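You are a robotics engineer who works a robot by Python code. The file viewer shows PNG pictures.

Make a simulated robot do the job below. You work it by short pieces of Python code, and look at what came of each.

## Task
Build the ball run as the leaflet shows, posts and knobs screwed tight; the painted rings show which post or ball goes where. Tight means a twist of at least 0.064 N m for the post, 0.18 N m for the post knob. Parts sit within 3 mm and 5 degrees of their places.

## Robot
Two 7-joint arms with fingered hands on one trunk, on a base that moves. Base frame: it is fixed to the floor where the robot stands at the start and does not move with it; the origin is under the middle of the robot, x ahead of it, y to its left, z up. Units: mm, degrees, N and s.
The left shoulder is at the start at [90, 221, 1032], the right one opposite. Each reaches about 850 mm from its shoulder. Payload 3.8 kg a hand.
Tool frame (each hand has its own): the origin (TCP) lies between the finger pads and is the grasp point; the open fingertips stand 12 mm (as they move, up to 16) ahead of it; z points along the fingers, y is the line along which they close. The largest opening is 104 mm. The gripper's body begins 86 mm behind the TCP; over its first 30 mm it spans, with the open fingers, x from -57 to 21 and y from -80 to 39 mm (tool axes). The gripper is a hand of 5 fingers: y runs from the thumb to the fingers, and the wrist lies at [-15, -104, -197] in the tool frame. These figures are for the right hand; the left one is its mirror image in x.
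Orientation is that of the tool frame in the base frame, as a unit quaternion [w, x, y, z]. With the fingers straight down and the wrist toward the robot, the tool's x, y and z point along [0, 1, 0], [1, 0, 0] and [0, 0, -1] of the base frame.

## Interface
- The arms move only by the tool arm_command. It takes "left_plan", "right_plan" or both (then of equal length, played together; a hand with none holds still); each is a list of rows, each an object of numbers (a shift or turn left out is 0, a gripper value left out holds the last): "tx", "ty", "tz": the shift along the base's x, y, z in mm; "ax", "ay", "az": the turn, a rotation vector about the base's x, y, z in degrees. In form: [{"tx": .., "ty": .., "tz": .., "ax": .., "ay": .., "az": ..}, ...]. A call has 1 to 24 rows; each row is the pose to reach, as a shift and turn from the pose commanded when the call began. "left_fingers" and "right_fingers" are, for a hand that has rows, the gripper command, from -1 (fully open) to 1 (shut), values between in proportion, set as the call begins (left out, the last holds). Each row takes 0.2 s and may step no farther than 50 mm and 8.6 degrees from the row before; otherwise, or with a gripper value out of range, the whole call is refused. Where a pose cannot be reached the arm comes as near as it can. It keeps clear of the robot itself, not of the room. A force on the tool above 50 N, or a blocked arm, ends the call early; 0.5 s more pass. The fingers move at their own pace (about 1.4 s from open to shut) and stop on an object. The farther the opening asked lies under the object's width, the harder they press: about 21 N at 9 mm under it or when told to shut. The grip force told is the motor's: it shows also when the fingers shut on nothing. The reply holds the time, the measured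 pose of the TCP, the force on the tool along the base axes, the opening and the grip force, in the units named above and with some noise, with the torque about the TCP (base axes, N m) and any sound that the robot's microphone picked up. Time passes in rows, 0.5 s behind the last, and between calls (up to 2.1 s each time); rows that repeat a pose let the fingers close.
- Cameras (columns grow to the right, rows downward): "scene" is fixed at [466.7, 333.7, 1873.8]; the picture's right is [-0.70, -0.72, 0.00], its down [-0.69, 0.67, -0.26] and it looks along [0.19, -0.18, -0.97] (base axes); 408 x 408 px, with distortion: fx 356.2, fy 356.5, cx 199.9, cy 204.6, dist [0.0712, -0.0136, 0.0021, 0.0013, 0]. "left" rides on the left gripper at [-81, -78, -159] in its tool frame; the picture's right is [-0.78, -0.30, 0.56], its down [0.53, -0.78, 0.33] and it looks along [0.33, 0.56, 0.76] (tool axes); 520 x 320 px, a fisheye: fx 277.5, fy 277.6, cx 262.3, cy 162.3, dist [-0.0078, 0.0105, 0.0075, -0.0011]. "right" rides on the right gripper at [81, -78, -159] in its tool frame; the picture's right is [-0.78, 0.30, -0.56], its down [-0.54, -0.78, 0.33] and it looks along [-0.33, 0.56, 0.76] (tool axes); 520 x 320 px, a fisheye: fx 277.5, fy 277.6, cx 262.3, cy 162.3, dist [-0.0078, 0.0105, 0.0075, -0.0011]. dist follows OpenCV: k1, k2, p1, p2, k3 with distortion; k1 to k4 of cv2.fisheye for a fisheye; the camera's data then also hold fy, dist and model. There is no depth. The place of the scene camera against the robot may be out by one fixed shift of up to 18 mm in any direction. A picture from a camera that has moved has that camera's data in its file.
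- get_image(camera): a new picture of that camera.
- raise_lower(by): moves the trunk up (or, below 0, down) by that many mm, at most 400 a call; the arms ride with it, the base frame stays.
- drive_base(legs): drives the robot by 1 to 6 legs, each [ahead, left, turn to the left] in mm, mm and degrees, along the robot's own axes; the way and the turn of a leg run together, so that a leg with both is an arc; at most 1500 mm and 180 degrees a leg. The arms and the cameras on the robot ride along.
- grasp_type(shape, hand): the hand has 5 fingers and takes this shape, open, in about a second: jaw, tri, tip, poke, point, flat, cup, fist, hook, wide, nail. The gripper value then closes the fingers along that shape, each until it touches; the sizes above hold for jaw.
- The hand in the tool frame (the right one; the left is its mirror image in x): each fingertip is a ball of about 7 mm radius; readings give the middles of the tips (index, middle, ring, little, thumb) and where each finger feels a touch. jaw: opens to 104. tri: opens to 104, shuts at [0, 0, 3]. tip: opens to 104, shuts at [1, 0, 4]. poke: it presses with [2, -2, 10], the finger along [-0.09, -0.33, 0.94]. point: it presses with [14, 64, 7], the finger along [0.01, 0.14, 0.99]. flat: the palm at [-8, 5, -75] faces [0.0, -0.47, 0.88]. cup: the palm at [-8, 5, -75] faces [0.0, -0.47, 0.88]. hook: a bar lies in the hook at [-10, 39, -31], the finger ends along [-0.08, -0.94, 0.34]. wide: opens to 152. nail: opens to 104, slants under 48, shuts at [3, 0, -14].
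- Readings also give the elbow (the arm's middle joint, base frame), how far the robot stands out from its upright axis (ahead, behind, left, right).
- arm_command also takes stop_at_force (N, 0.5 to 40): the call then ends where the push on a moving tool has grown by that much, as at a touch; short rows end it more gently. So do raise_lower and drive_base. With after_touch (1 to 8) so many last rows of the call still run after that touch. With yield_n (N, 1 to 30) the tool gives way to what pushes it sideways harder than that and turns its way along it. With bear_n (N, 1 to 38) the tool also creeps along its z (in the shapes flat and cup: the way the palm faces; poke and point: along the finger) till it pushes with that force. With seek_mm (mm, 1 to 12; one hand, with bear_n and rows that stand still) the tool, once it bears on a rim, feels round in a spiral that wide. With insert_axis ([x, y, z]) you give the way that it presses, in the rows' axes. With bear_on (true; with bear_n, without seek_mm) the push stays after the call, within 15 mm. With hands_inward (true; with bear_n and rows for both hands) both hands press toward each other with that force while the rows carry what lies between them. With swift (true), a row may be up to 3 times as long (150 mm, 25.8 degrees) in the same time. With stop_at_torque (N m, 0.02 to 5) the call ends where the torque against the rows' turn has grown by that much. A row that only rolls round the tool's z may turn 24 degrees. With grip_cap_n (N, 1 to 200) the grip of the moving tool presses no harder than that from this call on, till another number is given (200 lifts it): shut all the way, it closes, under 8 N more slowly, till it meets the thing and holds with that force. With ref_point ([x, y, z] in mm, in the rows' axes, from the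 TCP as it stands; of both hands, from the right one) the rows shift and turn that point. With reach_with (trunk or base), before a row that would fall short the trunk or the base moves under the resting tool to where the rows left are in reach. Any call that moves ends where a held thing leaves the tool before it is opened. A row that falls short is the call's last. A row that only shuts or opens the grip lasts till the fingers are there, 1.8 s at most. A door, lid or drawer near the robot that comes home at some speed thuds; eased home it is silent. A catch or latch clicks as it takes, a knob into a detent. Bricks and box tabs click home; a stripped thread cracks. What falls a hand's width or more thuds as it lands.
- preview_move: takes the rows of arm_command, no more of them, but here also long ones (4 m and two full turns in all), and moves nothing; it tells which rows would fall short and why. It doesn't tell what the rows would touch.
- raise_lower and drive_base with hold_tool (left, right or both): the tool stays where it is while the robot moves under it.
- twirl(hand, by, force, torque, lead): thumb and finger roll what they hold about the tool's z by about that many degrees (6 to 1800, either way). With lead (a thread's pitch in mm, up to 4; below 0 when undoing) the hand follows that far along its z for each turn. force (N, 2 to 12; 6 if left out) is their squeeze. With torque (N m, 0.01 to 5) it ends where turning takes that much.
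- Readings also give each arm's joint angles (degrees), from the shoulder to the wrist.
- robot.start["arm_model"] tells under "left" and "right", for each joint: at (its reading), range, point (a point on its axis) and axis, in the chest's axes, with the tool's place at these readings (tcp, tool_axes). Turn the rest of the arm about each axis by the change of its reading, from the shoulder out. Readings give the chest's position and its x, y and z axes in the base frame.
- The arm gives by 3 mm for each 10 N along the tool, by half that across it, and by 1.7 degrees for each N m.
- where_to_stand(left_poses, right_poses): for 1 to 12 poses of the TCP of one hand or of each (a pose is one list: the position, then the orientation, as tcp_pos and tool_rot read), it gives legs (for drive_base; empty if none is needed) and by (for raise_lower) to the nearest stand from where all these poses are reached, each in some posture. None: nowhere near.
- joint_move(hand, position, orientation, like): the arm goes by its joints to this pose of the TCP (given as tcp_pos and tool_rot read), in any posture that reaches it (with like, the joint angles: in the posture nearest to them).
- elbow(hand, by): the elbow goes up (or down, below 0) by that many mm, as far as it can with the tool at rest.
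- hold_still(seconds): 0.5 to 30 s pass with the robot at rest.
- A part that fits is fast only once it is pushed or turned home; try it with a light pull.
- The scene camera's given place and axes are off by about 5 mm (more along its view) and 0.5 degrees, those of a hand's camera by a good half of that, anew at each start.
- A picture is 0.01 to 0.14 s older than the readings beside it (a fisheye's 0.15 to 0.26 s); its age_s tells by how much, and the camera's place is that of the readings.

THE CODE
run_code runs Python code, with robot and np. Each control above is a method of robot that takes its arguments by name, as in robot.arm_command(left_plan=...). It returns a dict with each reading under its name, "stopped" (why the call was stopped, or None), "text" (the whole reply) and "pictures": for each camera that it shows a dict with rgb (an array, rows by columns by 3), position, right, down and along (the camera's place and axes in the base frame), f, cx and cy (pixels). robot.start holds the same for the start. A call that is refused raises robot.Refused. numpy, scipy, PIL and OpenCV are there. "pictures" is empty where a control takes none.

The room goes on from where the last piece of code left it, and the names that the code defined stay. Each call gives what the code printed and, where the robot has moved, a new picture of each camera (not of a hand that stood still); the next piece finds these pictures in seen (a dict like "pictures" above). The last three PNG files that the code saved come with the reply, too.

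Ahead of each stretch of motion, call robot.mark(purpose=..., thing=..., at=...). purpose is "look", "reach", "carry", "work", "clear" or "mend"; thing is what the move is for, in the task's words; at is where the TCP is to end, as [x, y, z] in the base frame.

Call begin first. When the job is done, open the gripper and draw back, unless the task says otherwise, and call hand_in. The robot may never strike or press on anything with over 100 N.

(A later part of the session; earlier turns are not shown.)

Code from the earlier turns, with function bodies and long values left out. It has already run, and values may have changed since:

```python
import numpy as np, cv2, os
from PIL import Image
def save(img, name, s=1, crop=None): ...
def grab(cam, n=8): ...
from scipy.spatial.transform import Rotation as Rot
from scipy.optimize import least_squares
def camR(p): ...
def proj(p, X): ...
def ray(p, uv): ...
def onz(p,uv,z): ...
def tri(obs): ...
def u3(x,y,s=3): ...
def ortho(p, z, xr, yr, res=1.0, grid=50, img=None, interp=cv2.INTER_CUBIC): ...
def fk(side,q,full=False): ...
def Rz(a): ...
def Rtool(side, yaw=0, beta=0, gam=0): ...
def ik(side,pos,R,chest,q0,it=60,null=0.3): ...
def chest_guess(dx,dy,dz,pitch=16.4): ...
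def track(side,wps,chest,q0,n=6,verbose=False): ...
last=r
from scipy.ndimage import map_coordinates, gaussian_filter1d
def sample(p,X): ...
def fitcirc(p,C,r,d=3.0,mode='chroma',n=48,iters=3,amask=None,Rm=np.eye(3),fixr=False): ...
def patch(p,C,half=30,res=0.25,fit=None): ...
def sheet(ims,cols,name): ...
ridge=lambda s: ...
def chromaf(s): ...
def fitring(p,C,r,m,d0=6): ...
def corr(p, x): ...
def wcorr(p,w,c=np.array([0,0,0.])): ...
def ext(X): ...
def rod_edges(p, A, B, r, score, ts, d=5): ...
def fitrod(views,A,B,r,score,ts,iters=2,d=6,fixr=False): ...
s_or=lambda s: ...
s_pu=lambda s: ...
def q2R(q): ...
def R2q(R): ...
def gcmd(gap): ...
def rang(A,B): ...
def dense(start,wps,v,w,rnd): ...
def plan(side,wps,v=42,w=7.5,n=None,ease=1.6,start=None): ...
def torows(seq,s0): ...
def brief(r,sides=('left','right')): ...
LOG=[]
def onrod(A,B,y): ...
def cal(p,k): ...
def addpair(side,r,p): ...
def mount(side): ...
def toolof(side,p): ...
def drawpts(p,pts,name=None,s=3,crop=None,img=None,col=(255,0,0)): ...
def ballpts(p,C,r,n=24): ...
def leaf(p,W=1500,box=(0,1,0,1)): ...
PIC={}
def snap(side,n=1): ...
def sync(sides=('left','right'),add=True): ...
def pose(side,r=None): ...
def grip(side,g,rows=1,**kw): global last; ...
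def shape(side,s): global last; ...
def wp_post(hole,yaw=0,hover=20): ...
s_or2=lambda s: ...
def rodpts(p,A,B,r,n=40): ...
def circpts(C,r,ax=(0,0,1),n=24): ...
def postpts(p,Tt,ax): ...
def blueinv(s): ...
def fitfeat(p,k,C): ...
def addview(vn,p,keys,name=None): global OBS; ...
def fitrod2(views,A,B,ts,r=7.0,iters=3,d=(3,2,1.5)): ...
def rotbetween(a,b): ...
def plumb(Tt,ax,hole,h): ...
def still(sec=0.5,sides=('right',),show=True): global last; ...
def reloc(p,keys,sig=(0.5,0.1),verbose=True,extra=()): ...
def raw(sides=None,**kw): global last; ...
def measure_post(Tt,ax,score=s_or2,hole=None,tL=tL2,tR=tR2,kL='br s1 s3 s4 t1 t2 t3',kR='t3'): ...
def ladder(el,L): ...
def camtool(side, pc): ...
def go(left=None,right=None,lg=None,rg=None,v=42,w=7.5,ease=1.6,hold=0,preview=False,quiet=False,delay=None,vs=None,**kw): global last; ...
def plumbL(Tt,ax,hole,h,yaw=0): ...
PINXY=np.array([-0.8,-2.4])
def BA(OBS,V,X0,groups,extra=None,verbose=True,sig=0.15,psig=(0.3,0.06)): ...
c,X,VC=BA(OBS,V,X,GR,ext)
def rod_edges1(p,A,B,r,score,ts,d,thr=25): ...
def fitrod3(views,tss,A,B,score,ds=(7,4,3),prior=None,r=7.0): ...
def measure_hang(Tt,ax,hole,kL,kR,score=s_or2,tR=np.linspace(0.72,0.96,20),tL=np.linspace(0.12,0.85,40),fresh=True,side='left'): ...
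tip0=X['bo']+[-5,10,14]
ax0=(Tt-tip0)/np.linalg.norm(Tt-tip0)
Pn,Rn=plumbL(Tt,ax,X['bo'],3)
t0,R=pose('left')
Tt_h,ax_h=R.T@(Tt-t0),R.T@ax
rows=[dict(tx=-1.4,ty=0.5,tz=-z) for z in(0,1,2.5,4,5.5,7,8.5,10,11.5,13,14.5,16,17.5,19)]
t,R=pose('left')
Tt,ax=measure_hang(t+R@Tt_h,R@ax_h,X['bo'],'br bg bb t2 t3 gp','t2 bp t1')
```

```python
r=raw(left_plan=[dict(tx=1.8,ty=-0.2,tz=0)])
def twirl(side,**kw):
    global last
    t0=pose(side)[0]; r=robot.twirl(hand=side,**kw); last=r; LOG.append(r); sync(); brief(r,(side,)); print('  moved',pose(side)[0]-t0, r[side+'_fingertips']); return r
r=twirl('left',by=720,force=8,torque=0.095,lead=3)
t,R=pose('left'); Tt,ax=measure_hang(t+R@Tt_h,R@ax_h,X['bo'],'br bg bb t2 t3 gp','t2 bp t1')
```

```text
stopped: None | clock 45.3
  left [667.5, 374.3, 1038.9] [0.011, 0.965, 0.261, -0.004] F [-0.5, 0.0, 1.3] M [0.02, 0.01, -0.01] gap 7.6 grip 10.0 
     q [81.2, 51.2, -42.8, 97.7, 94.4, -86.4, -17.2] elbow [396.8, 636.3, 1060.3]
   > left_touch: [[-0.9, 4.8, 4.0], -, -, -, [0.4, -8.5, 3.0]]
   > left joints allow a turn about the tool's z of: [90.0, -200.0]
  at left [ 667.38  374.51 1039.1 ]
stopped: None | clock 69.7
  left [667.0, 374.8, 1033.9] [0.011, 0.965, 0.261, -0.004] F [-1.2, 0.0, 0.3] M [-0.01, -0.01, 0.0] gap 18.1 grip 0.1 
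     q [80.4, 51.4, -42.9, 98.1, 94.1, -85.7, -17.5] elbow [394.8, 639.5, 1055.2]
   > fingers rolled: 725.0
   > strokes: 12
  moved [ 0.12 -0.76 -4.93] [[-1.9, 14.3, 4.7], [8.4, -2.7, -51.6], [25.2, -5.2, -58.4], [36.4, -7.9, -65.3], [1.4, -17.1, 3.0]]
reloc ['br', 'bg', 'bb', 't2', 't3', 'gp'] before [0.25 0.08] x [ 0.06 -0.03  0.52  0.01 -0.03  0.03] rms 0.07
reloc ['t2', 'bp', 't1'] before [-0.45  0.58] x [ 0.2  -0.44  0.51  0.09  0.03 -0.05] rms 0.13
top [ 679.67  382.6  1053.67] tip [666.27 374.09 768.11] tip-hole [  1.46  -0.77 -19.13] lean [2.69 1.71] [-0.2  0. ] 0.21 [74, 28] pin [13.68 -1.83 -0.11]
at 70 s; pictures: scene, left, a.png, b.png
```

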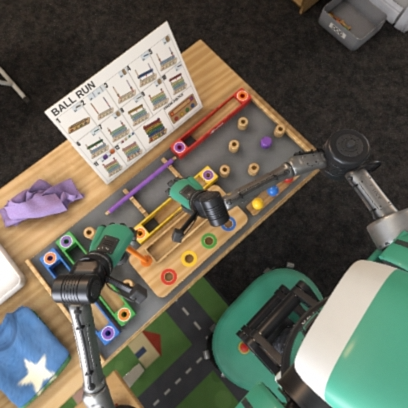

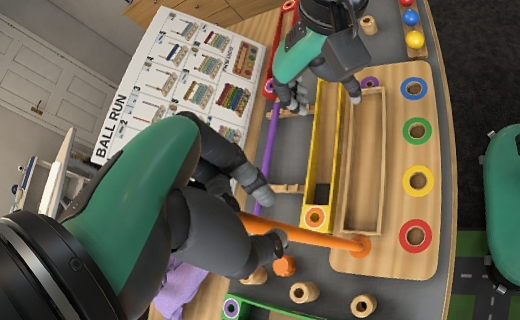

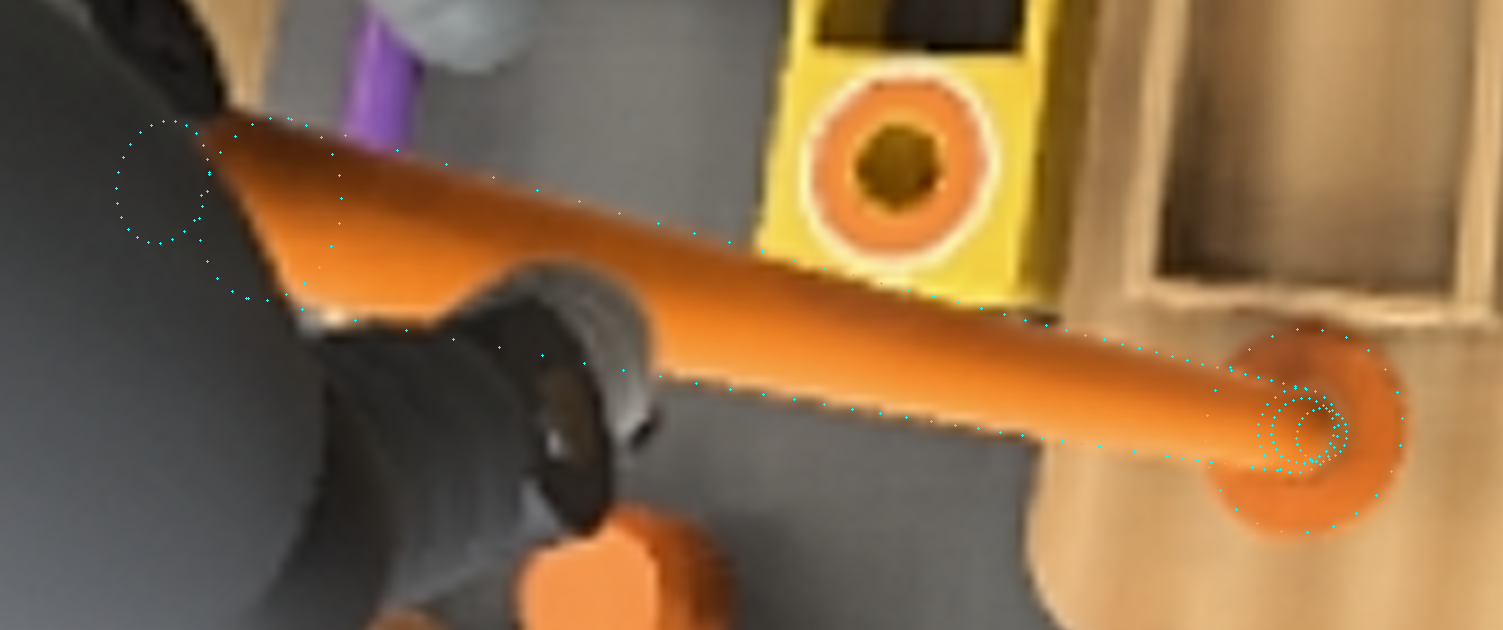

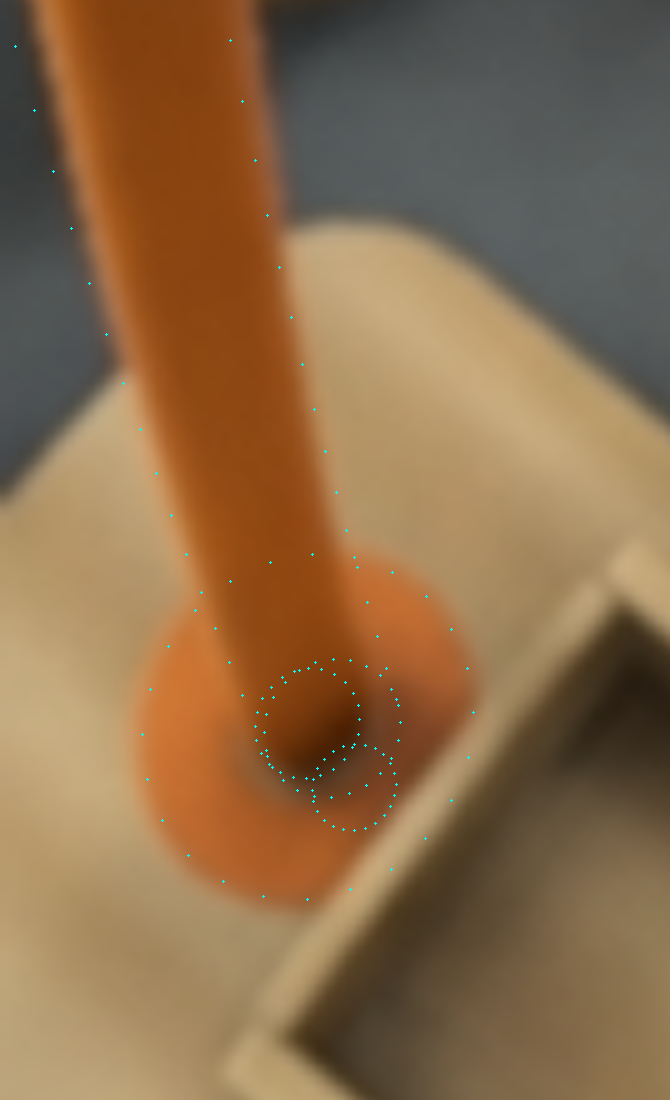

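```python
Lc,Rc=reloc(cal(PIC['left'],'L'),'br bg bb t2 t3 gp',sig=(0.6,0.12)),reloc(cal(PIC['right'],'R'),'t2 bp t1',sig=(0.6,0.12))
Sc=cal(grab('scene',4),'S')
A,B,rr,e,n=fitrod3([Lc,Rc],[np.linspace(0.03,0.85,40),np.linspace(0.6,0.93,25)],Tt-ax*12+[2,1,5],X['bo'],s_or2); print(A,B,rr,e,n)
ax=(A-B)/np.linalg.norm(A-B); sh=B+ax*(787.3-B[2])/ax[2]; Tt=sh+ax*272; print(sh-X['bo'],Tt,np.degrees(ax[:2]))
t,R=pose('left'); print(R.T@(Tt-ax*20-t))
drawpts(Lc,postpts(Lc,Tt,ax),'a.png',6,(180,160,400,290),col=(0,255,255)); save(PIC['right']['rgb'],'b.png',12,(0,100,70,190))
print(last['text'])
```

```text
reloc ['br', 'bg', 'bb', 't2', 't3', 'gp'] before [0.25 0.08] x [ 0.06 -0.03  0.52  0.01 -0.03  0.03] rms 0.07
reloc ['t2', 'bp', 't1'] before [-0.45  0.58] x [ 0.2  -0.44  0.51  0.09  0.03 -0.05] rms 0.13
[ 687.65  381.11 1046.38] [665.23 375.05 787.2 ] [-0.05  0.12] 0.1513801283613923 [71, 44]
[0.43 0.19 0.06] [ 688.67  381.38 1058.21] [4.94 1.33]
[20.35  3.7  -4.36]
clock: 69.7
left_tcp_pos: [667.0, 374.8, 1033.9]
left_tool_rot: [0.011, 0.965, 0.261, -0.004]
left_force: [-1.2, 0.0, 0.3]
left_moment: [-0.01, -0.01, 0.0]
left_finger_gap: 18.1
left_grip_force: 0.1
left_shape: tip
left_fingertips: [[-1.9, 14.3, 4.7], [8.4, -2.7, -51.6], [25.2, -5.2, -58.4], [36.4, -7.9, -65.3], [1.4, -17.1, 3.0]]
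left_joint angles: [80.4, 51.4, -42.9, 98.1, 94.1, -85.7, -17.5]
left_elbow: [394.8, 639.5, 1055.2]
right_tcp_pos: [690.9, 191.4, 892.3]
right_tool_rot: [0.002, 0.707, 0.708, -0.001]
right_force: [-0.3, 0.1, -0.2]
right_moment: [0.03, -0.03, -0.03]
right_finger_gap: 63.4
right_grip_force: 0.0
right_shape: jaw
right_fingertips: [[5.8, 38.9, 3.7], [-10.8, 38.9, 3.6], [-28.1, 38.9, -0.2], [-44.0, 42.4, -12.0], [0.6, -39.9, 3.6]]
right_joint angles: [94.0, 26.5, -85.4, 101.6, 48.4, -83.8, 75.8]
right_elbow: [474.3, -123.6, 1071.9]
trunk travel left (down, up): [-187.0, 270.0]
robot x, y, heading: [140.7, 200.1, 0.5]
stands out: [622.0, 387.0, 507.0, 395.0]
chest position: [159.8, 190.1, 1112.9]
chest axes: [[0.9826, 0.0058, -0.1855], [-0.0044, 1.0, 0.0082], [0.1855, -0.0072, 0.9826]]
fingers rolled: 725.0
strokes: 12
at 70 s; pictures: a.png, b.png
```

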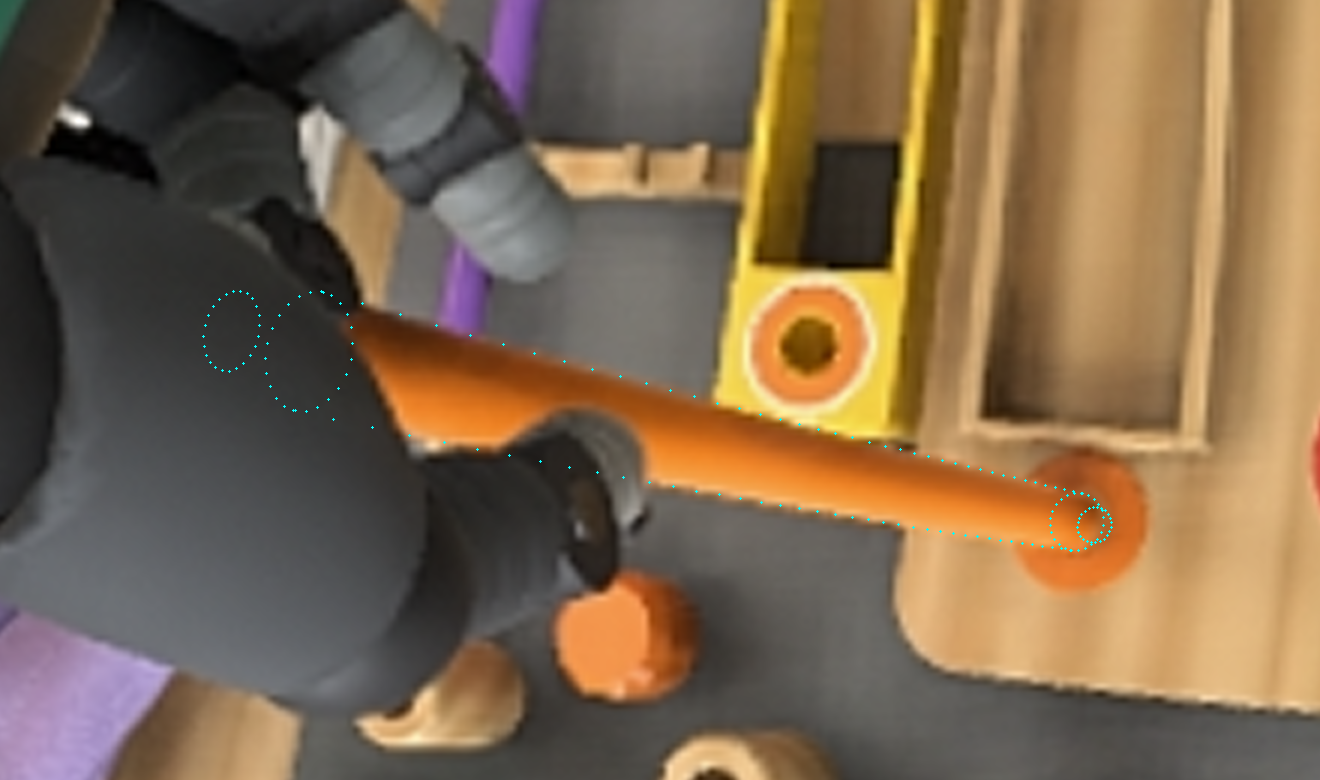

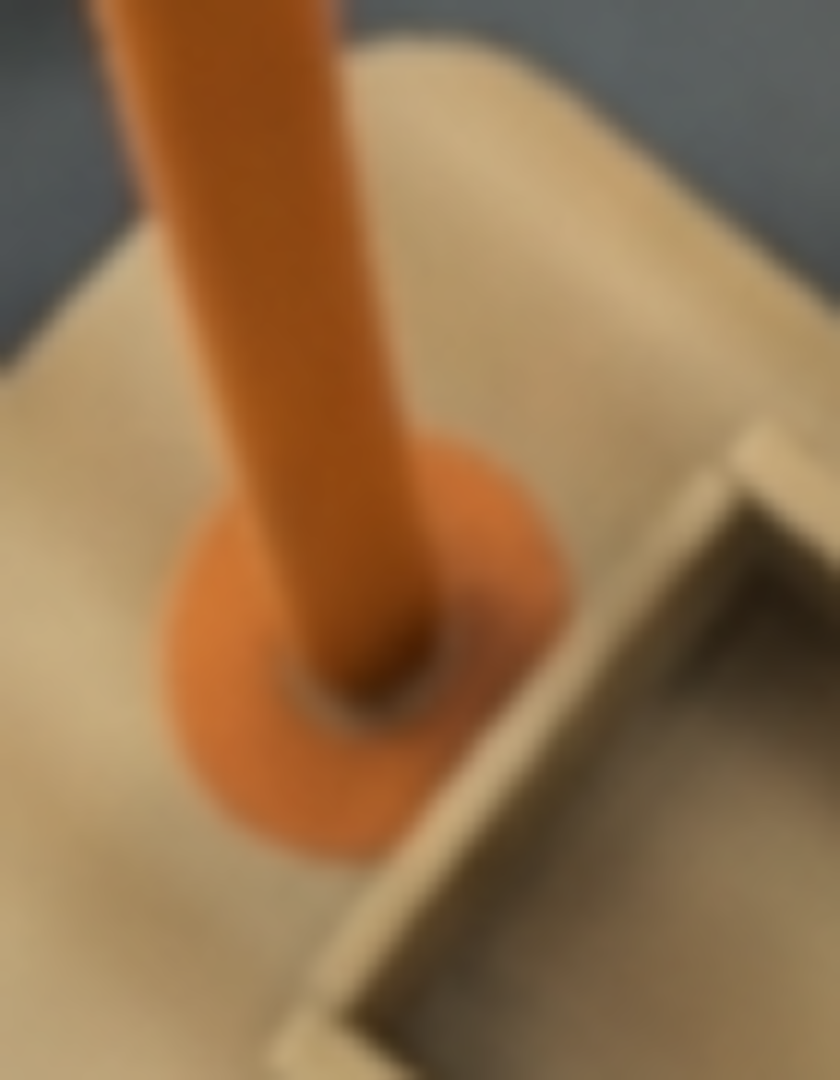

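```python
Tt=sh+ax*275
t,R=pose('left'); pin=Tt-ax*21
def Rl_(yaw): return Rtool('left',yaw)
def Pl_(yaw,pin): return pin-Rl_(yaw)@np.array([-0.6,-1.0,3.0])
WL=[(Pl_(-58,pin),Rl_(-58)),(Pl_(10,pin),Rl_(10)),(Pl_(75,pin),Rl_(75))]
go(left=WL,v=8,w=8,preview=True)
h=X['bo'].copy(); h[2]=pin[2]
go(left=WL+[(Pl_(y,h),Rl_(y)) for y in(75,10,-60,-125)],v=20,w=8,preview=True)
```

```text
22 rows; every row is in reach
left fingertips at the last pose, as now bent (base frame): [[692.0, 394.0, 1039.0], [678.0, 380.0, 1094.0], [661.0, 382.0, 1101.0], [649.0, 384.0, 1107.0], [680.0, 365.0, 1039.0]]
46 rows; every row is in reach
left fingertips at the last pose, as now bent (base frame): [[655.0, 363.0, 1039.0], [673.0, 371.0, 1094.0], [688.0, 364.0, 1101.0], [699.0, 358.0, 1107.0], [676.0, 387.0, 1039.0]]
at 70 s; pictures: scene
```

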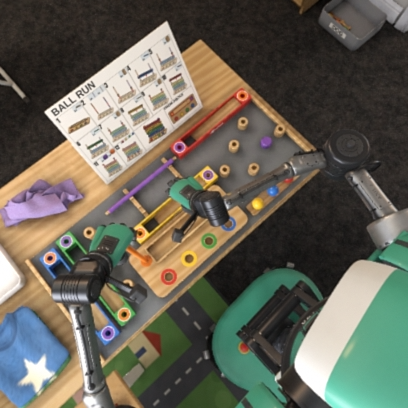

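```python
robot.mark(purpose="mend", thing="orange post", at=WL[-1][0].round().tolist())
r=go(left=WL,v=8,w=8,lg=gcmd(34),hold=1)
Lc=reloc(cal(snap('left',3),'L'),'br t2 t3 t1 go up',sig=(0.6,0.12)); Rc=reloc(cal(snap('right',3),'R'),'t2 bp t1',sig=(0.6,0.12))
A,B,rr,e,n=fitrod3([Lc,Rc],[np.linspace(0.03,0.85,40),np.linspace(0.6,0.93,25)],Tt-ax*12,Tt-ax*272,s_or2); print(A,B,rr,e,n)
ax=(A-B)/np.linalg.norm(A-B); Tt=A+ax*12
t,R=camtool('left',Lc); print(R.T@(Tt-ax*21-t),r['left_fingertips'])
drawpts(Lc,np.vstack([postpts(Lc,Tt,ax),circpts(X['bo'],16.7)]),'a.png',8,(220,160,400,290),col=(0,255,255));
```

```text
stopped: None | clock 74.8
  left [686.6, 381.5, 1043.2] [0.002, 0.132, 0.991, 0.0] F [-0.6, 0.0, 0.4] M [0.0, 0.03, 0.03] gap 34.2 grip 0.1 
     q [127.3, 31.3, -102.7, 89.4, 82.3, -114.3, 123.4] elbow [441.1, 548.3, 1213.9]
   > left joints allow a turn about the tool's z of: [210.0, -60.0]
  at left [ 688.48  382.59 1043.12] err [ 1.68  0.51 -0.17] [ 0.08 -0.31 -0.27]
reloc ['br', 't2', 't3', 't1', 'up'] before [-0.03 -0.83] x [ 0.24  0.41 -0.35 -0.1  -0.02  0.06] rms 0.08
reloc ['t2', 'bp', 't1'] before [-0.66  0.72] x [ 0.07 -0.54  1.02  0.11  0.06 -0.04] rms 0.09
[ 689.28  379.5  1049.18] [665.41 375.42 790.29] [0.01 0.11] 0.15666685556354262 [76, 46]
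[-0.98 -2.28  2.89] [[-0.5, 24.0, 3.5], [8.3, -3.9, -46.8], [25.1, -7.0, -54.8], [35.9, -8.4, -62.0], [0.0, -24.4, 2.5]]
at 75 s; pictures: scene, left, a.png
```

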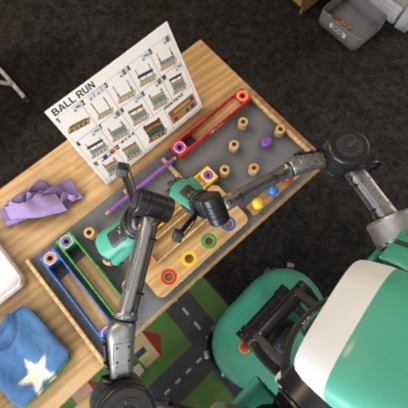

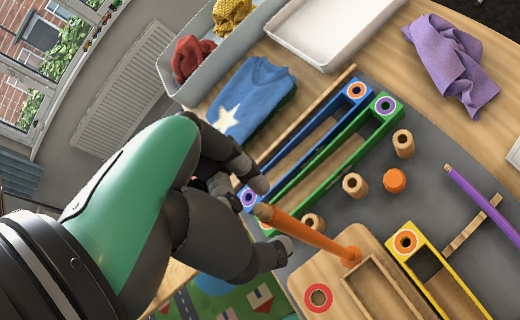

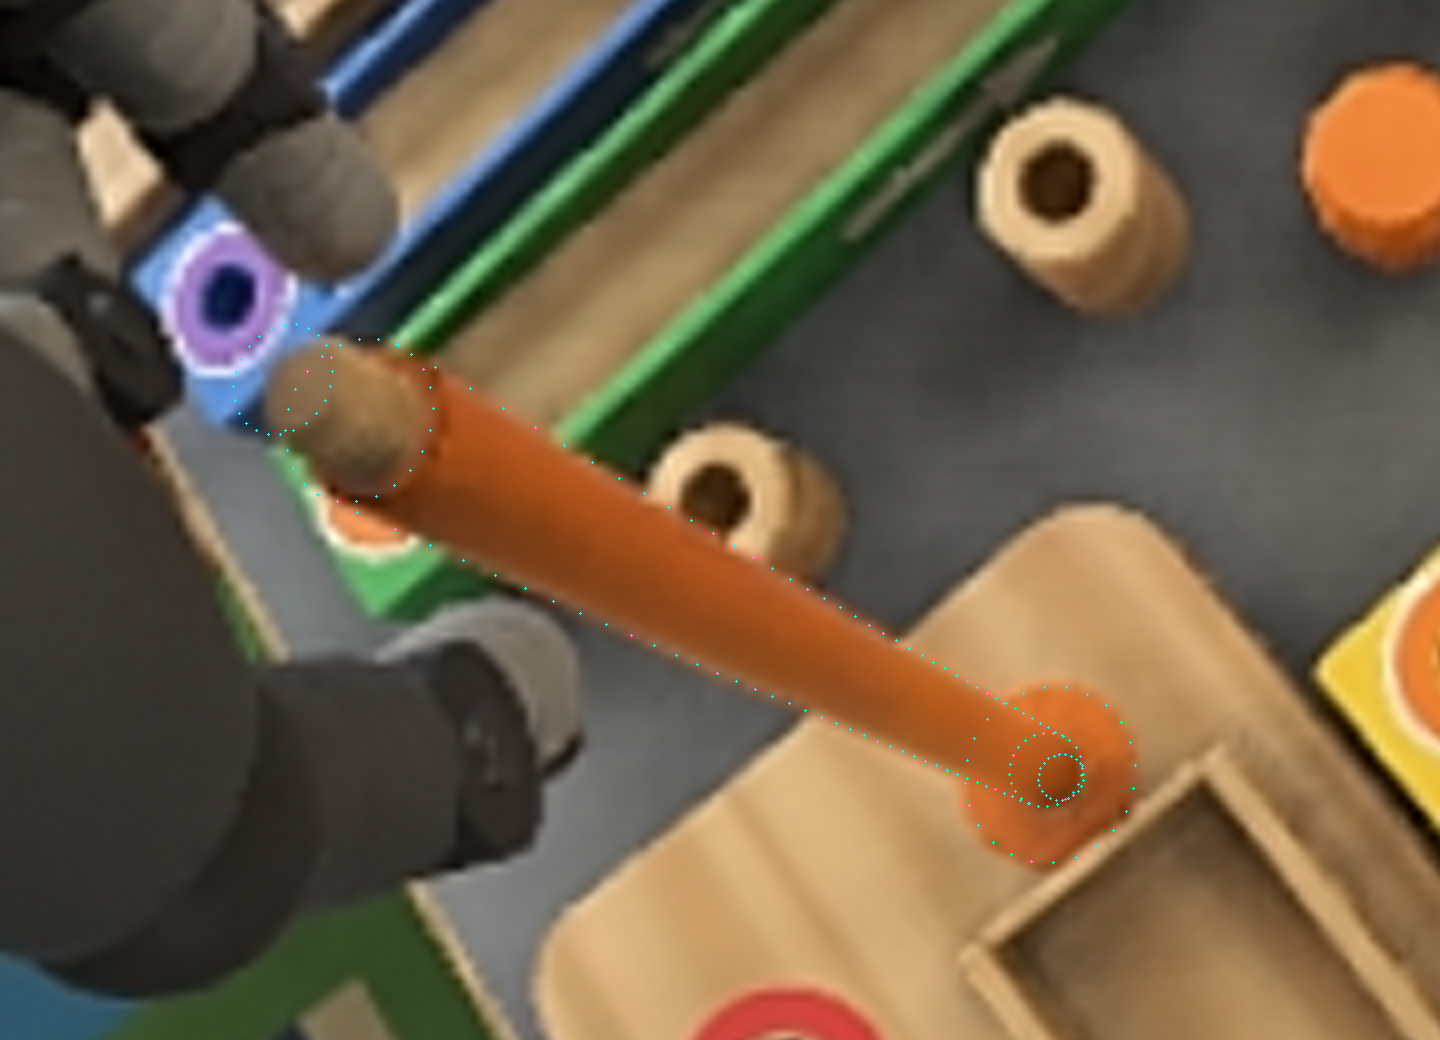

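```python
r=grip('left',1.0,grip_cap_n=12)
tc=np.array(r['left_touch'][0]) if r['left_touch'][0] is not None else None; print(r['left_touch'])
t,R=pose('left'); pinh=(np.array(r['left_touch'][0])+np.array(r['left_touch'][4]))/2; print(pinh)
tgt=X['bo'].copy(); tgt[2]=(t+R@pinh)[2]+1.0
r=go(left=[(tgt-R@pinh,R)],v=8,hold=1)
t,R=pose('left'); PINXY=pinh[:2]; Tt=X['bo']+[0,0,273.5]; ax=np.array([0,0,1.])
Tt,ax=measure_hang(Tt,ax,X['bo'],'br t2 t1 up uo gp','t2 bp t1',tR=np.linspace(0.6,0.93,25))
```

```text
stopped: None | clock 76.7
  left [687.0, 381.6, 1042.7] [0.002, 0.133, 0.991, 0.0] F [0.1, -0.6, 0.2] M [0.03, 0.01, 0.02] gap 8.0 grip 11.7 
     q [127.3, 31.4, -102.6, 89.4, 82.3, -114.3, 123.4] elbow [442.3, 550.1, 1213.3]
   > left_mean force: [-0.21, -0.2, 0.04]
   > left_touch: [[-2.9, 6.2, 3.8], -, -, -, [-1.8, -8.2, 3.0]]
   > right_mean force: [0.18, -0.06, -0.08]
   > left joints allow a turn about the tool's z of: [210.0, -60.0]
   tips [[-1.8, 9.5, 4.1], [8.7, -2.9, -52.9], [24.4, -8.2, -60.8], [36.6, -6.7, -67.8], [-0.6, -13.2, 3.0]]
[[-2.9, 6.2, 3.8], None, None, None, [-1.8, -8.2, 3.0]]
[-2.35 -1.    3.4 ]
stopped: None | clock 78.3
  left [660.8, 375.5, 1042.1] [0.002, 0.133, 0.991, 0.001] F [-0.8, 0.6, 1.2] M [0.01, -0.03, -0.01] gap 9.9 grip 12.0 
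     q [134.6, 31.4, -110.7, 95.5, 90.0, -110.3, 128.1] elbow [424.4, 551.0, 1242.9]
   > left_touch: [[-3.7, 5.3, 4.6], -, -, -, [-2.0, -7.7, 2.0]]
   > left joints allow a turn about the tool's z of: [240.0, -70.0]
  at left [ 663.12  375.53 1042.22] err [ 0.33 -0.9  -1.58] [ 0.05 -0.07 -0.04]
reloc ['br', 't2', 't1', 'uo', 'gp'] before [ 0.06 -0.38] x [-0.52  0.18 -1.09 -0.05 -0.    0.04] rms 0.12
reloc ['t2', 'bp', 't1'] before [-0.62  0.96] x [ 0.44 -0.43  0.07  0.16  0.07 -0.04] rms 0.04
top [ 665.83  372.56 1060.74] tip [664.63 374.51 774.75] tip-hole [ -0.19  -0.34 -12.49] lean [ 0.24 -0.39] [-0.02  0.07] 0.12 [76, 37] pin [-3.52 -1.33  2.53]
at 78 s; pictures: scene, left, a.png, b.png
```

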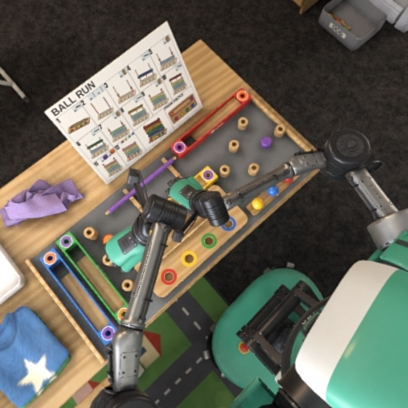

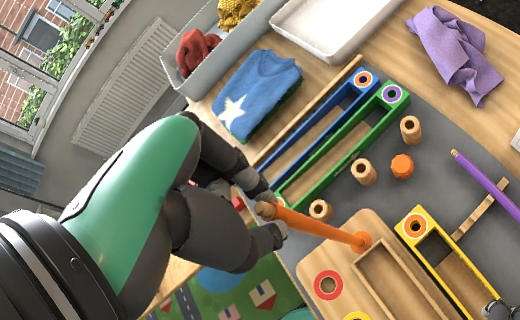

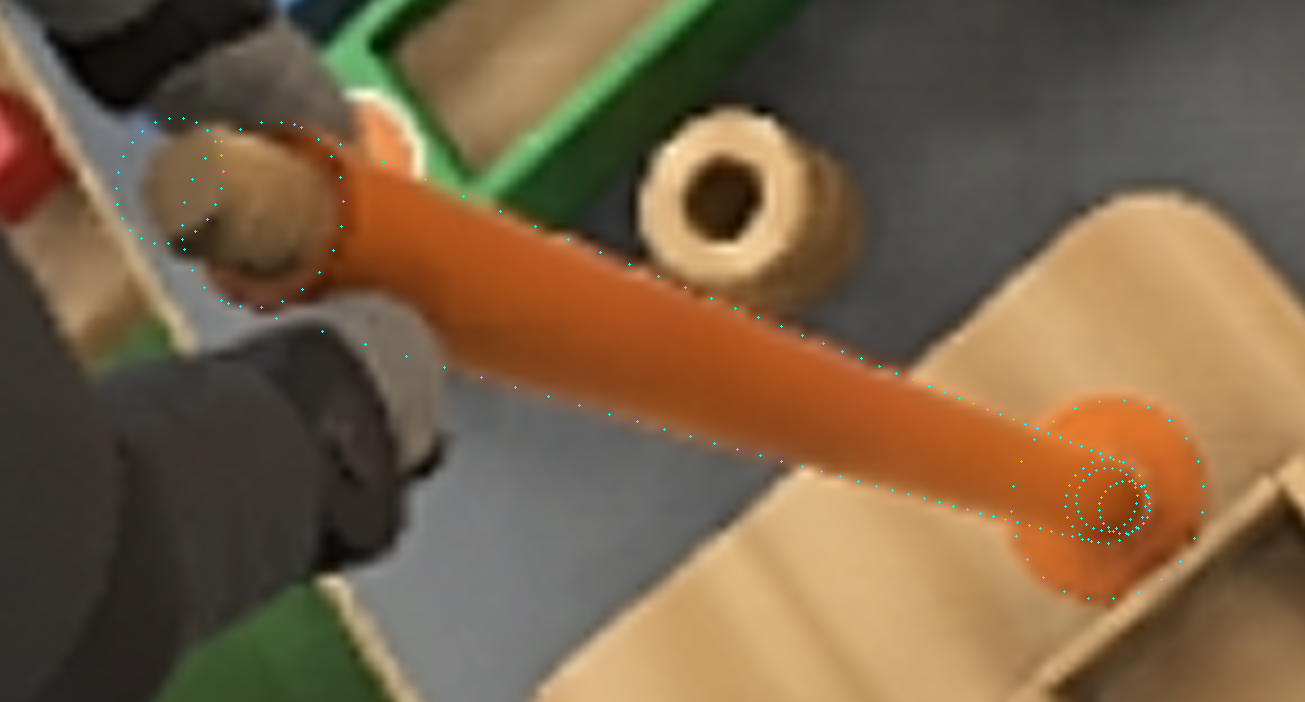

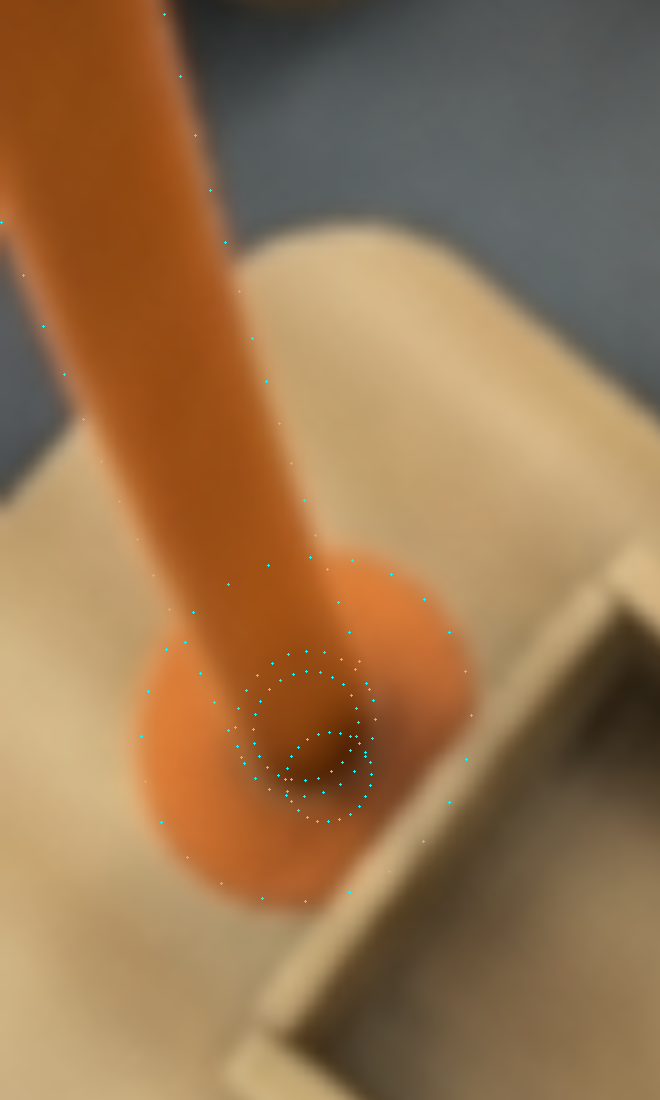

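```python
t0,R=pose('left'); ref=R@np.array([-3.2,-1.2,0]); z0=last['left_tcp_pos'][2]
robot.mark(purpose="work", thing="orange post", at=t0.round().tolist())
rows=[dict(tx=-1.0,ty=2.0,az=0)]*2+[dict(tx=-1.0,ty=2.0,az=-8.4*k) for k in range(1,22)]
r=raw(left_plan=rows,ref_point=ref.round(2).tolist(),bear_n=4,stop_at_torque=0.09)
print(r['left_fingertips'],r['left_tcp_pos'][2]-z0)
```

```text
stopped: None | clock 83.3
  left [665.5, 372.4, 1043.1] [0.004, 0.995, -0.1, 0.005] F [-0.3, -0.2, 5.1] M [0.02, -0.01, 0.01] gap 10.0 grip 12.4 
     q [110.0, 47.2, -82.5, 76.7, 128.5, -90.9, -66.4] elbow [416.6, 616.2, 1143.7]
   > left_touch: [[-3.6, 4.9, 3.6], -, -, -, [-3.1, -7.8, 2.2]]
   > left joints allow a turn about the tool's z of: [50.0, -240.0]
  at left [ 665.    373.45 1041.49]
[[-2.2, 9.8, 3.6], [8.2, -1.2, -58.4], [25.0, -5.1, -65.8], [36.8, -5.6, -71.8], [-2.4, -13.5, 2.5]] 1.0
at 83 s; pictures: scene, left
```

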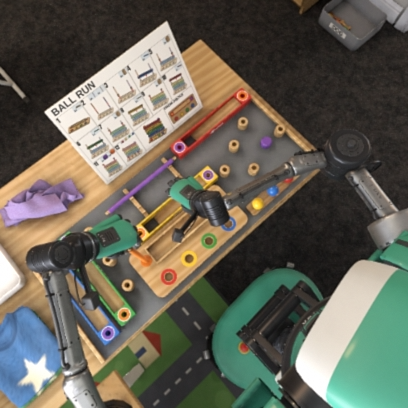

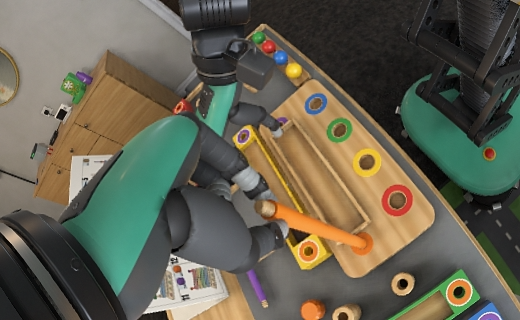

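```python
Ra=snap('right',4)
t0,R=pose('left')
r=raw(left_plan=[dict(tz=z) for z in(1,2,3,4,5,6,7,8)]+[dict(tz=8)]*2,stop_at_force=8)
print(pose('left')[0]-t0)
Rb=snap('right',4)
im=np.hstack([cv2.resize(p['rgb'][110:185,0:65],None,fx=12,fy=12,interpolation=cv2.INTER_CUBIC) for p in(Ra,Rb)]); Image.fromarray(im).save('a.png')
```

```text
stopped: None | clock 85.7
  left [664.7, 373.7, 1046.7] [0.003, 0.995, -0.1, 0.001] F [-0.1, -0.3, -0.5] M [-0.01, 0.01, 0.02] gap 10.0 grip 12.2 
     q [110.3, 46.9, -82.1, 76.2, 128.5, -91.7, -66.0] elbow [418.0, 614.4, 1146.3]
   > left_mean force: [-0.02, 0.04, -0.5]
   > left_touch: [[-3.2, 5.1, 4.2], -, -, -, [-3.3, -8.5, 1.8]]
   > right_mean force: [0.36, 0.19, -0.26]
   > left joints allow a turn about the tool's z of: [50.0, -240.0]
  at left [ 665.97  374.2  1046.69]
[0.96 0.76 5.2 ]
at 86 s; pictures: scene, left, a.png
```

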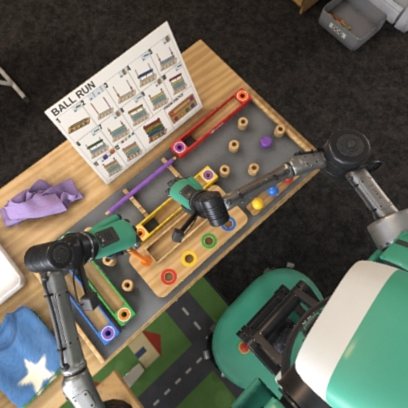

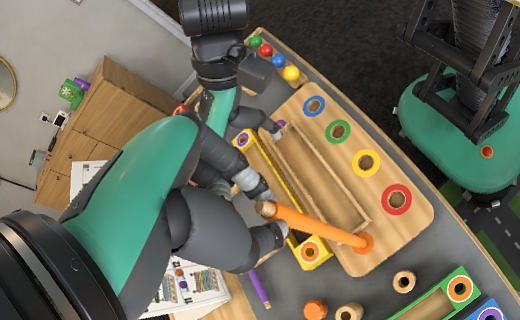

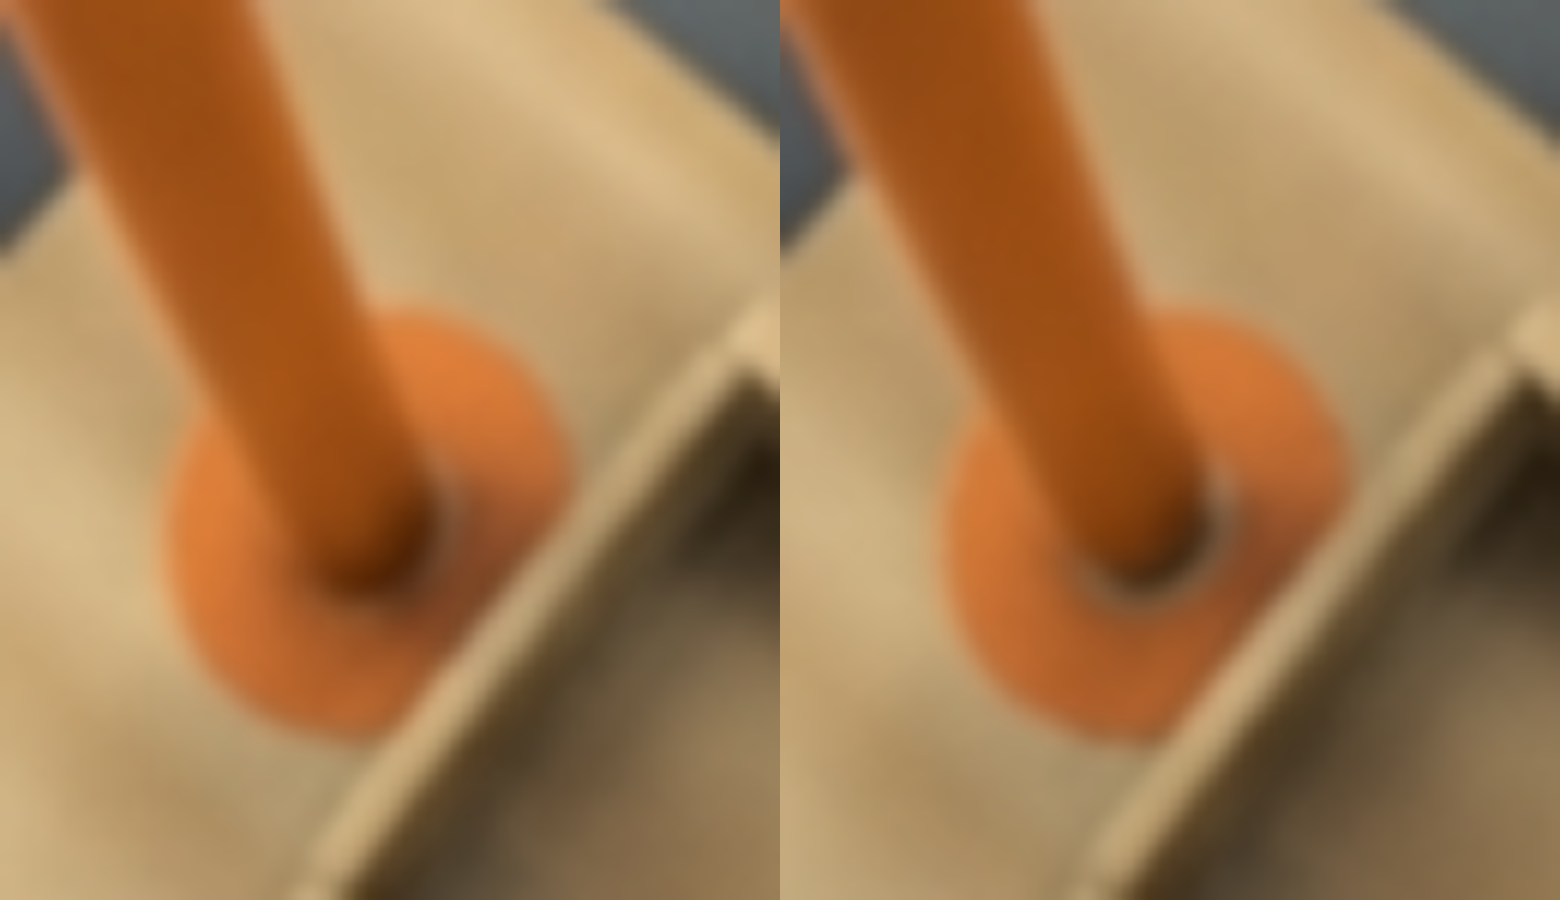

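```python
def planeimg(p,O,U,Vv,ur,vr,res=0.15,grid=None):
    us=np.arange(ur[0],ur[1],res); vs=np.arange(vr[1],vr[0],-res); uu,vv=np.meshgrid(us,vs)
    Pn=O+uu[...,None]*U+vv[...,None]*Vv; uv=proj(p,Pn.reshape(-1,3)).astype(np.float32).reshape(uu.shape+(2,))
    o=cv2.remap(p['rgb'],uv[...,0],uv[...,1],cv2.INTER_CUBIC)
    if grid:
        for v in np.arange(np.ceil(vr[0]/grid)*grid,vr[1],grid):
            r=int(round((vr[1]-v)/res))
            if r<o.shape[0]: o[r,::6]=255; cv2.putText(o,str(int(v)),(2,r-2),0,0.4,(0,255,255),1)
    return o
Z=np.array([0,0,1.])
def rampframe(a,b):
    u=X[a]-X[b]; u[2]=0; u/=np.linalg.norm(u); return (X[a]+X[b])/2,u,np.array([u[1],-u[0],0])
# widths from above, then heights on the side faces
ims=[]
C,u,n=rampframe('gp','go')
for vn in('L1','L8','R7'):
    ims.append(planeimg(VC[vn],C,u,n,(110,170),(-32,32),0.15,5))
C,u,n=rampframe('rp','ro')
ims.append(planeimg(VC['L0'],C,u,n,(110,170),(-32,32),0.15,5))
sheet(ims,4,'a.png')
ims=[]
for vn in('L0','R0','R1'):
    ims.append(planeimg(VC[vn],np.r_[(C-n*23)[:2],0],u,Z,(100,170),(750,805),0.15,5))
sheet(ims,3,'b.png')
ims=[]
for vn,k in(('R2','t1'),('R8','t2'),('R7','t1'),('L0','s4')):
    p=VC[vn]; d=X[k]-p['position']; d[2]=0; d/=np.linalg.norm(d)
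    ims.append(planeimg(p,np.r_[(X[k]-d*15)[:2],0],np.array([d[1],-d[0],0]),Z,(-25,25),(750,825),0.15,5))
sheet(ims,4,'c.png')
```

```text
at 86 s; pictures: a.png, b.png, c.png
```

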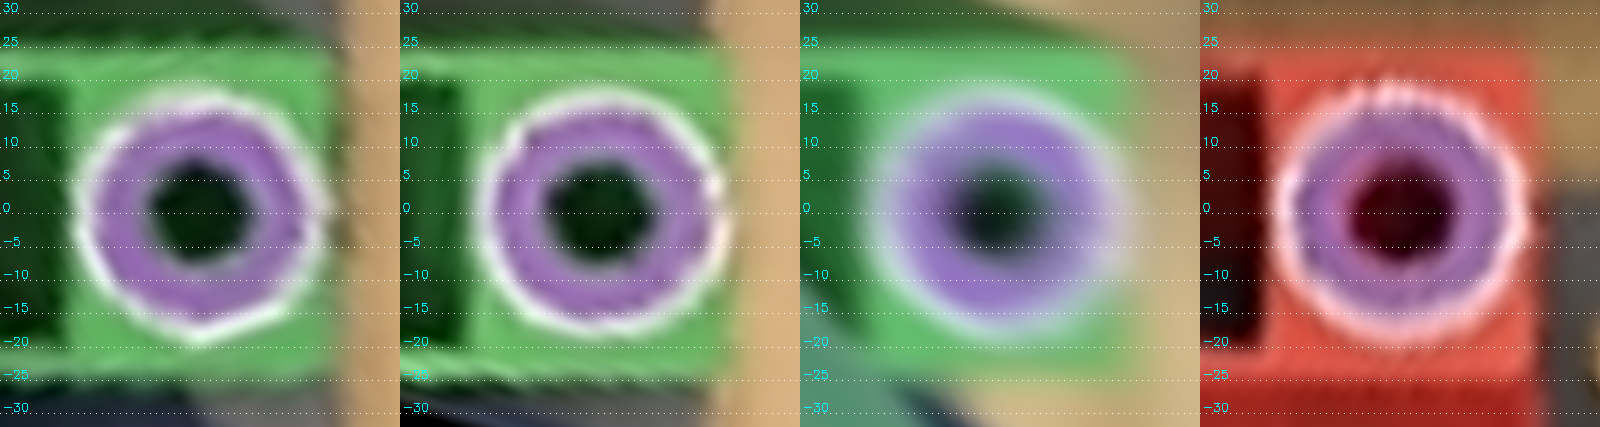

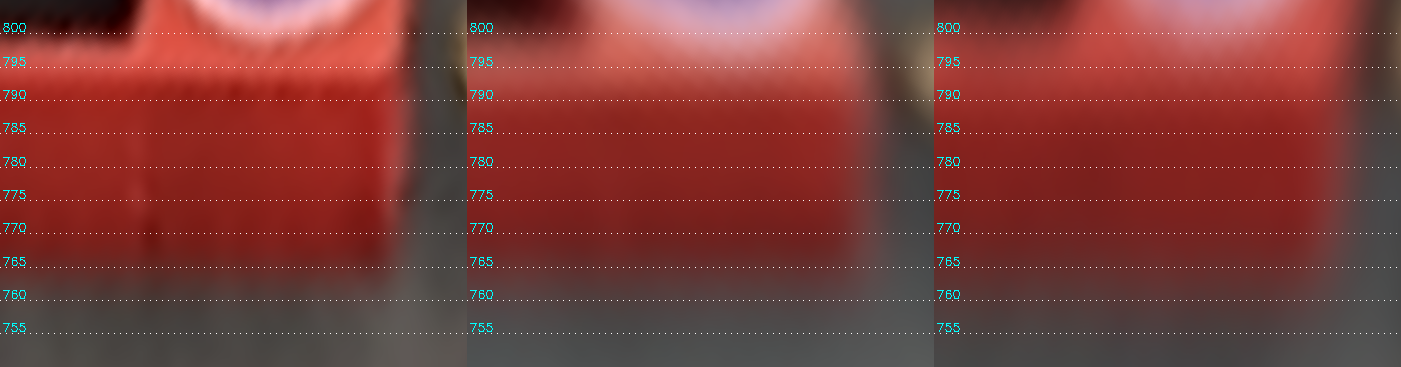

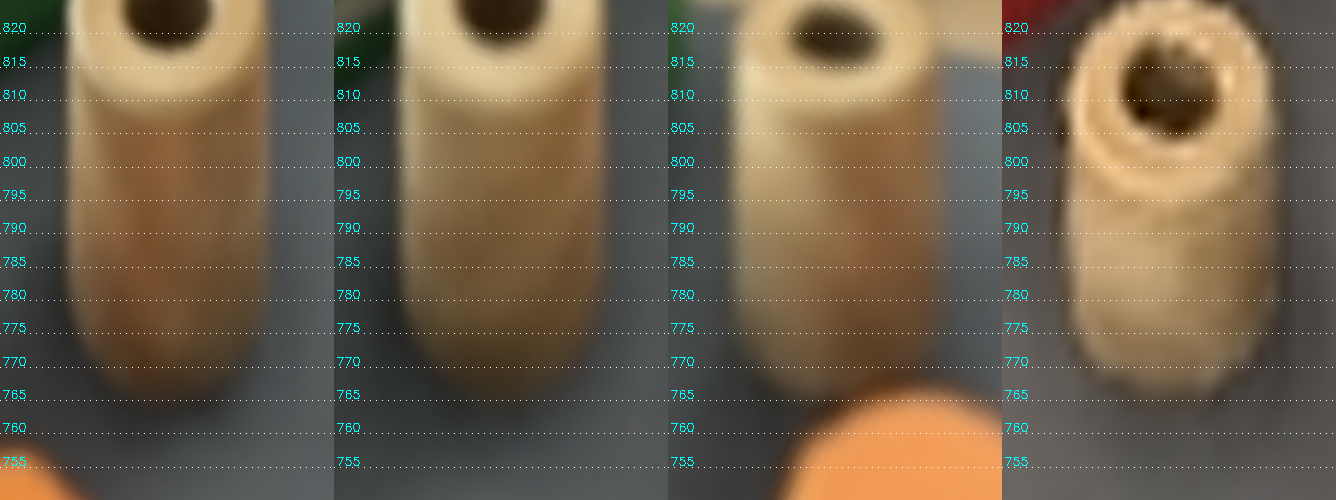

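```python
mid=np.r_[X['bo'][:2],972.]
def Rroll(phi,th):
    # hand turned about its last joint; th=+90 thumb up, -90 thumb down
    R0=Rtool('right',phi,0,37); f=np.array([np.cos(np.radians(phi)),np.sin(np.radians(phi)),0])
    return Rot.from_rotvec(f*np.radians(th)).as_matrix()@R0
print(Rroll(50,90).T,'\n',Rtool('right',-3,90).T,'\n',Rroll(50,-90).T)
ch=(np.array(last['chest position']),np.array(last['chest axes']).T)
for phi in(40,50,60):
    print(phi); track('right',[(mid,Rroll(phi,th)) for th in(90,45,0,-45,-90)]+[(mid-[0,0,40],Rroll(phi,-90))],ch,[45,17,-56,97,21,-16,102],verbose=True)
tr,Rr=pose('right'); Ru=Rroll(50,90)
WR=[(np.array([675,265,955.]),Rtool('right',-2,50)),(mid-Ru[:,2]*45,Ru)]
go(right=WR+[(mid,Ru),(mid,Rroll(50,0)),(mid,Rroll(50,-90))],preview=True)
```

```text
[[-0.   -0.    1.  ]
 [ 0.97  0.22  0.  ]
 [-0.22  0.97 -0.  ]] 
 [[ 0.    0.    1.  ]
 [ 1.   -0.05  0.  ]
 [ 0.05  1.   -0.  ]] 
 [[-0.   -0.   -1.  ]
 [ 0.05  1.    0.  ]
 [ 1.   -0.05 -0.  ]]
40
    right [665. 375. 972.]  [ 45.  15. -51.  99.  37. -18.  90.] 0.0 38 [377. -82. 877.]
    right [665. 375. 972.]  [ 58.  18. -59. 105.  25. -37.  73.] 0.0 39 [421. -95. 925.]
    right [665. 375. 972.]  [ 73.  15. -71. 107.  12. -55.  54.] 0.0 37 [459. -78. 978.]
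    right [665. 375. 972.]  [ 77.   7. -81. 105.  -4. -69.  27.] 0.0 30 [471. -36. 994.]
    right [665. 375. 972.]  [ 67.   2. -84. 100. -29. -70. -11.] 0.0 25 [444.  -9. 945.]
    right [665. 375. 932.]  [ 54.   1. -79.  97. -39. -63. -14.] 0.0 24 [406.  -5. 898.]
50
    right [665. 375. 972.]  [ 74.  26. -83.  92.  63.   3.  93.] 0.0 49 [ 449. -128.  986.]
    right [665. 375. 972.]  [ 74.  25. -72.  99.  47. -22.  66.] 0.0 45 [ 451. -124.  988.]
    right [665. 375. 972.]  [ 78.  20. -74. 105.  24. -42.  48.] 0.0 39 [ 465. -102. 1003.]
    right [665. 375. 972.]  [ 78.  14. -81. 108.   2. -57.  23.] 0.0 36 [470. -68. 999.]
    right [665. 375. 972.]  [ 69.  10. -84. 105. -25. -59. -10.] 0.0 33 [450. -47. 954.]
    right [665. 375. 932.]  [ 57.   9. -79. 102. -34. -52. -14.] 0.0 32 [414. -42. 906.]
60
    right [665. 375. 972.]  [  94.   22. -106.   83.   50.   23.  124.] 0.0 41 [ 478. -110. 1064.]
    right [665. 375. 972.]  [ 104.   24. -107.   91.   41.    6.   97.] 0.0 40 [ 479. -119. 1111.]
    right [665. 375. 972.]  [ 96.  24. -92. 101.  35. -22.  53.] 0.0 43 [ 477. -121. 1082.]
    right [665. 375. 972.]  [ 85.  20. -85. 109.   8. -42.  24.] 0.0 35 [ 474.  -98. 1029.]
    right [665. 375. 972.]  [ 72.  16. -85. 108. -22. -46.  -8.] 0.0 36 [454. -80. 969.]
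    right [665. 375. 932.]  [ 59.  15. -79. 105. -29. -40. -13.] 0.0 38 [421. -75. 918.]
39 rows; every row is in reach
right fingertips at the last pose, as now bent (base frame): [[671.0, 413.0, 967.0], [671.0, 413.0, 984.0], [667.0, 413.0, 1001.0], [655.0, 417.0, 1016.0], [665.0, 334.0, 973.0]]
at 86 s; pictures: scene
```

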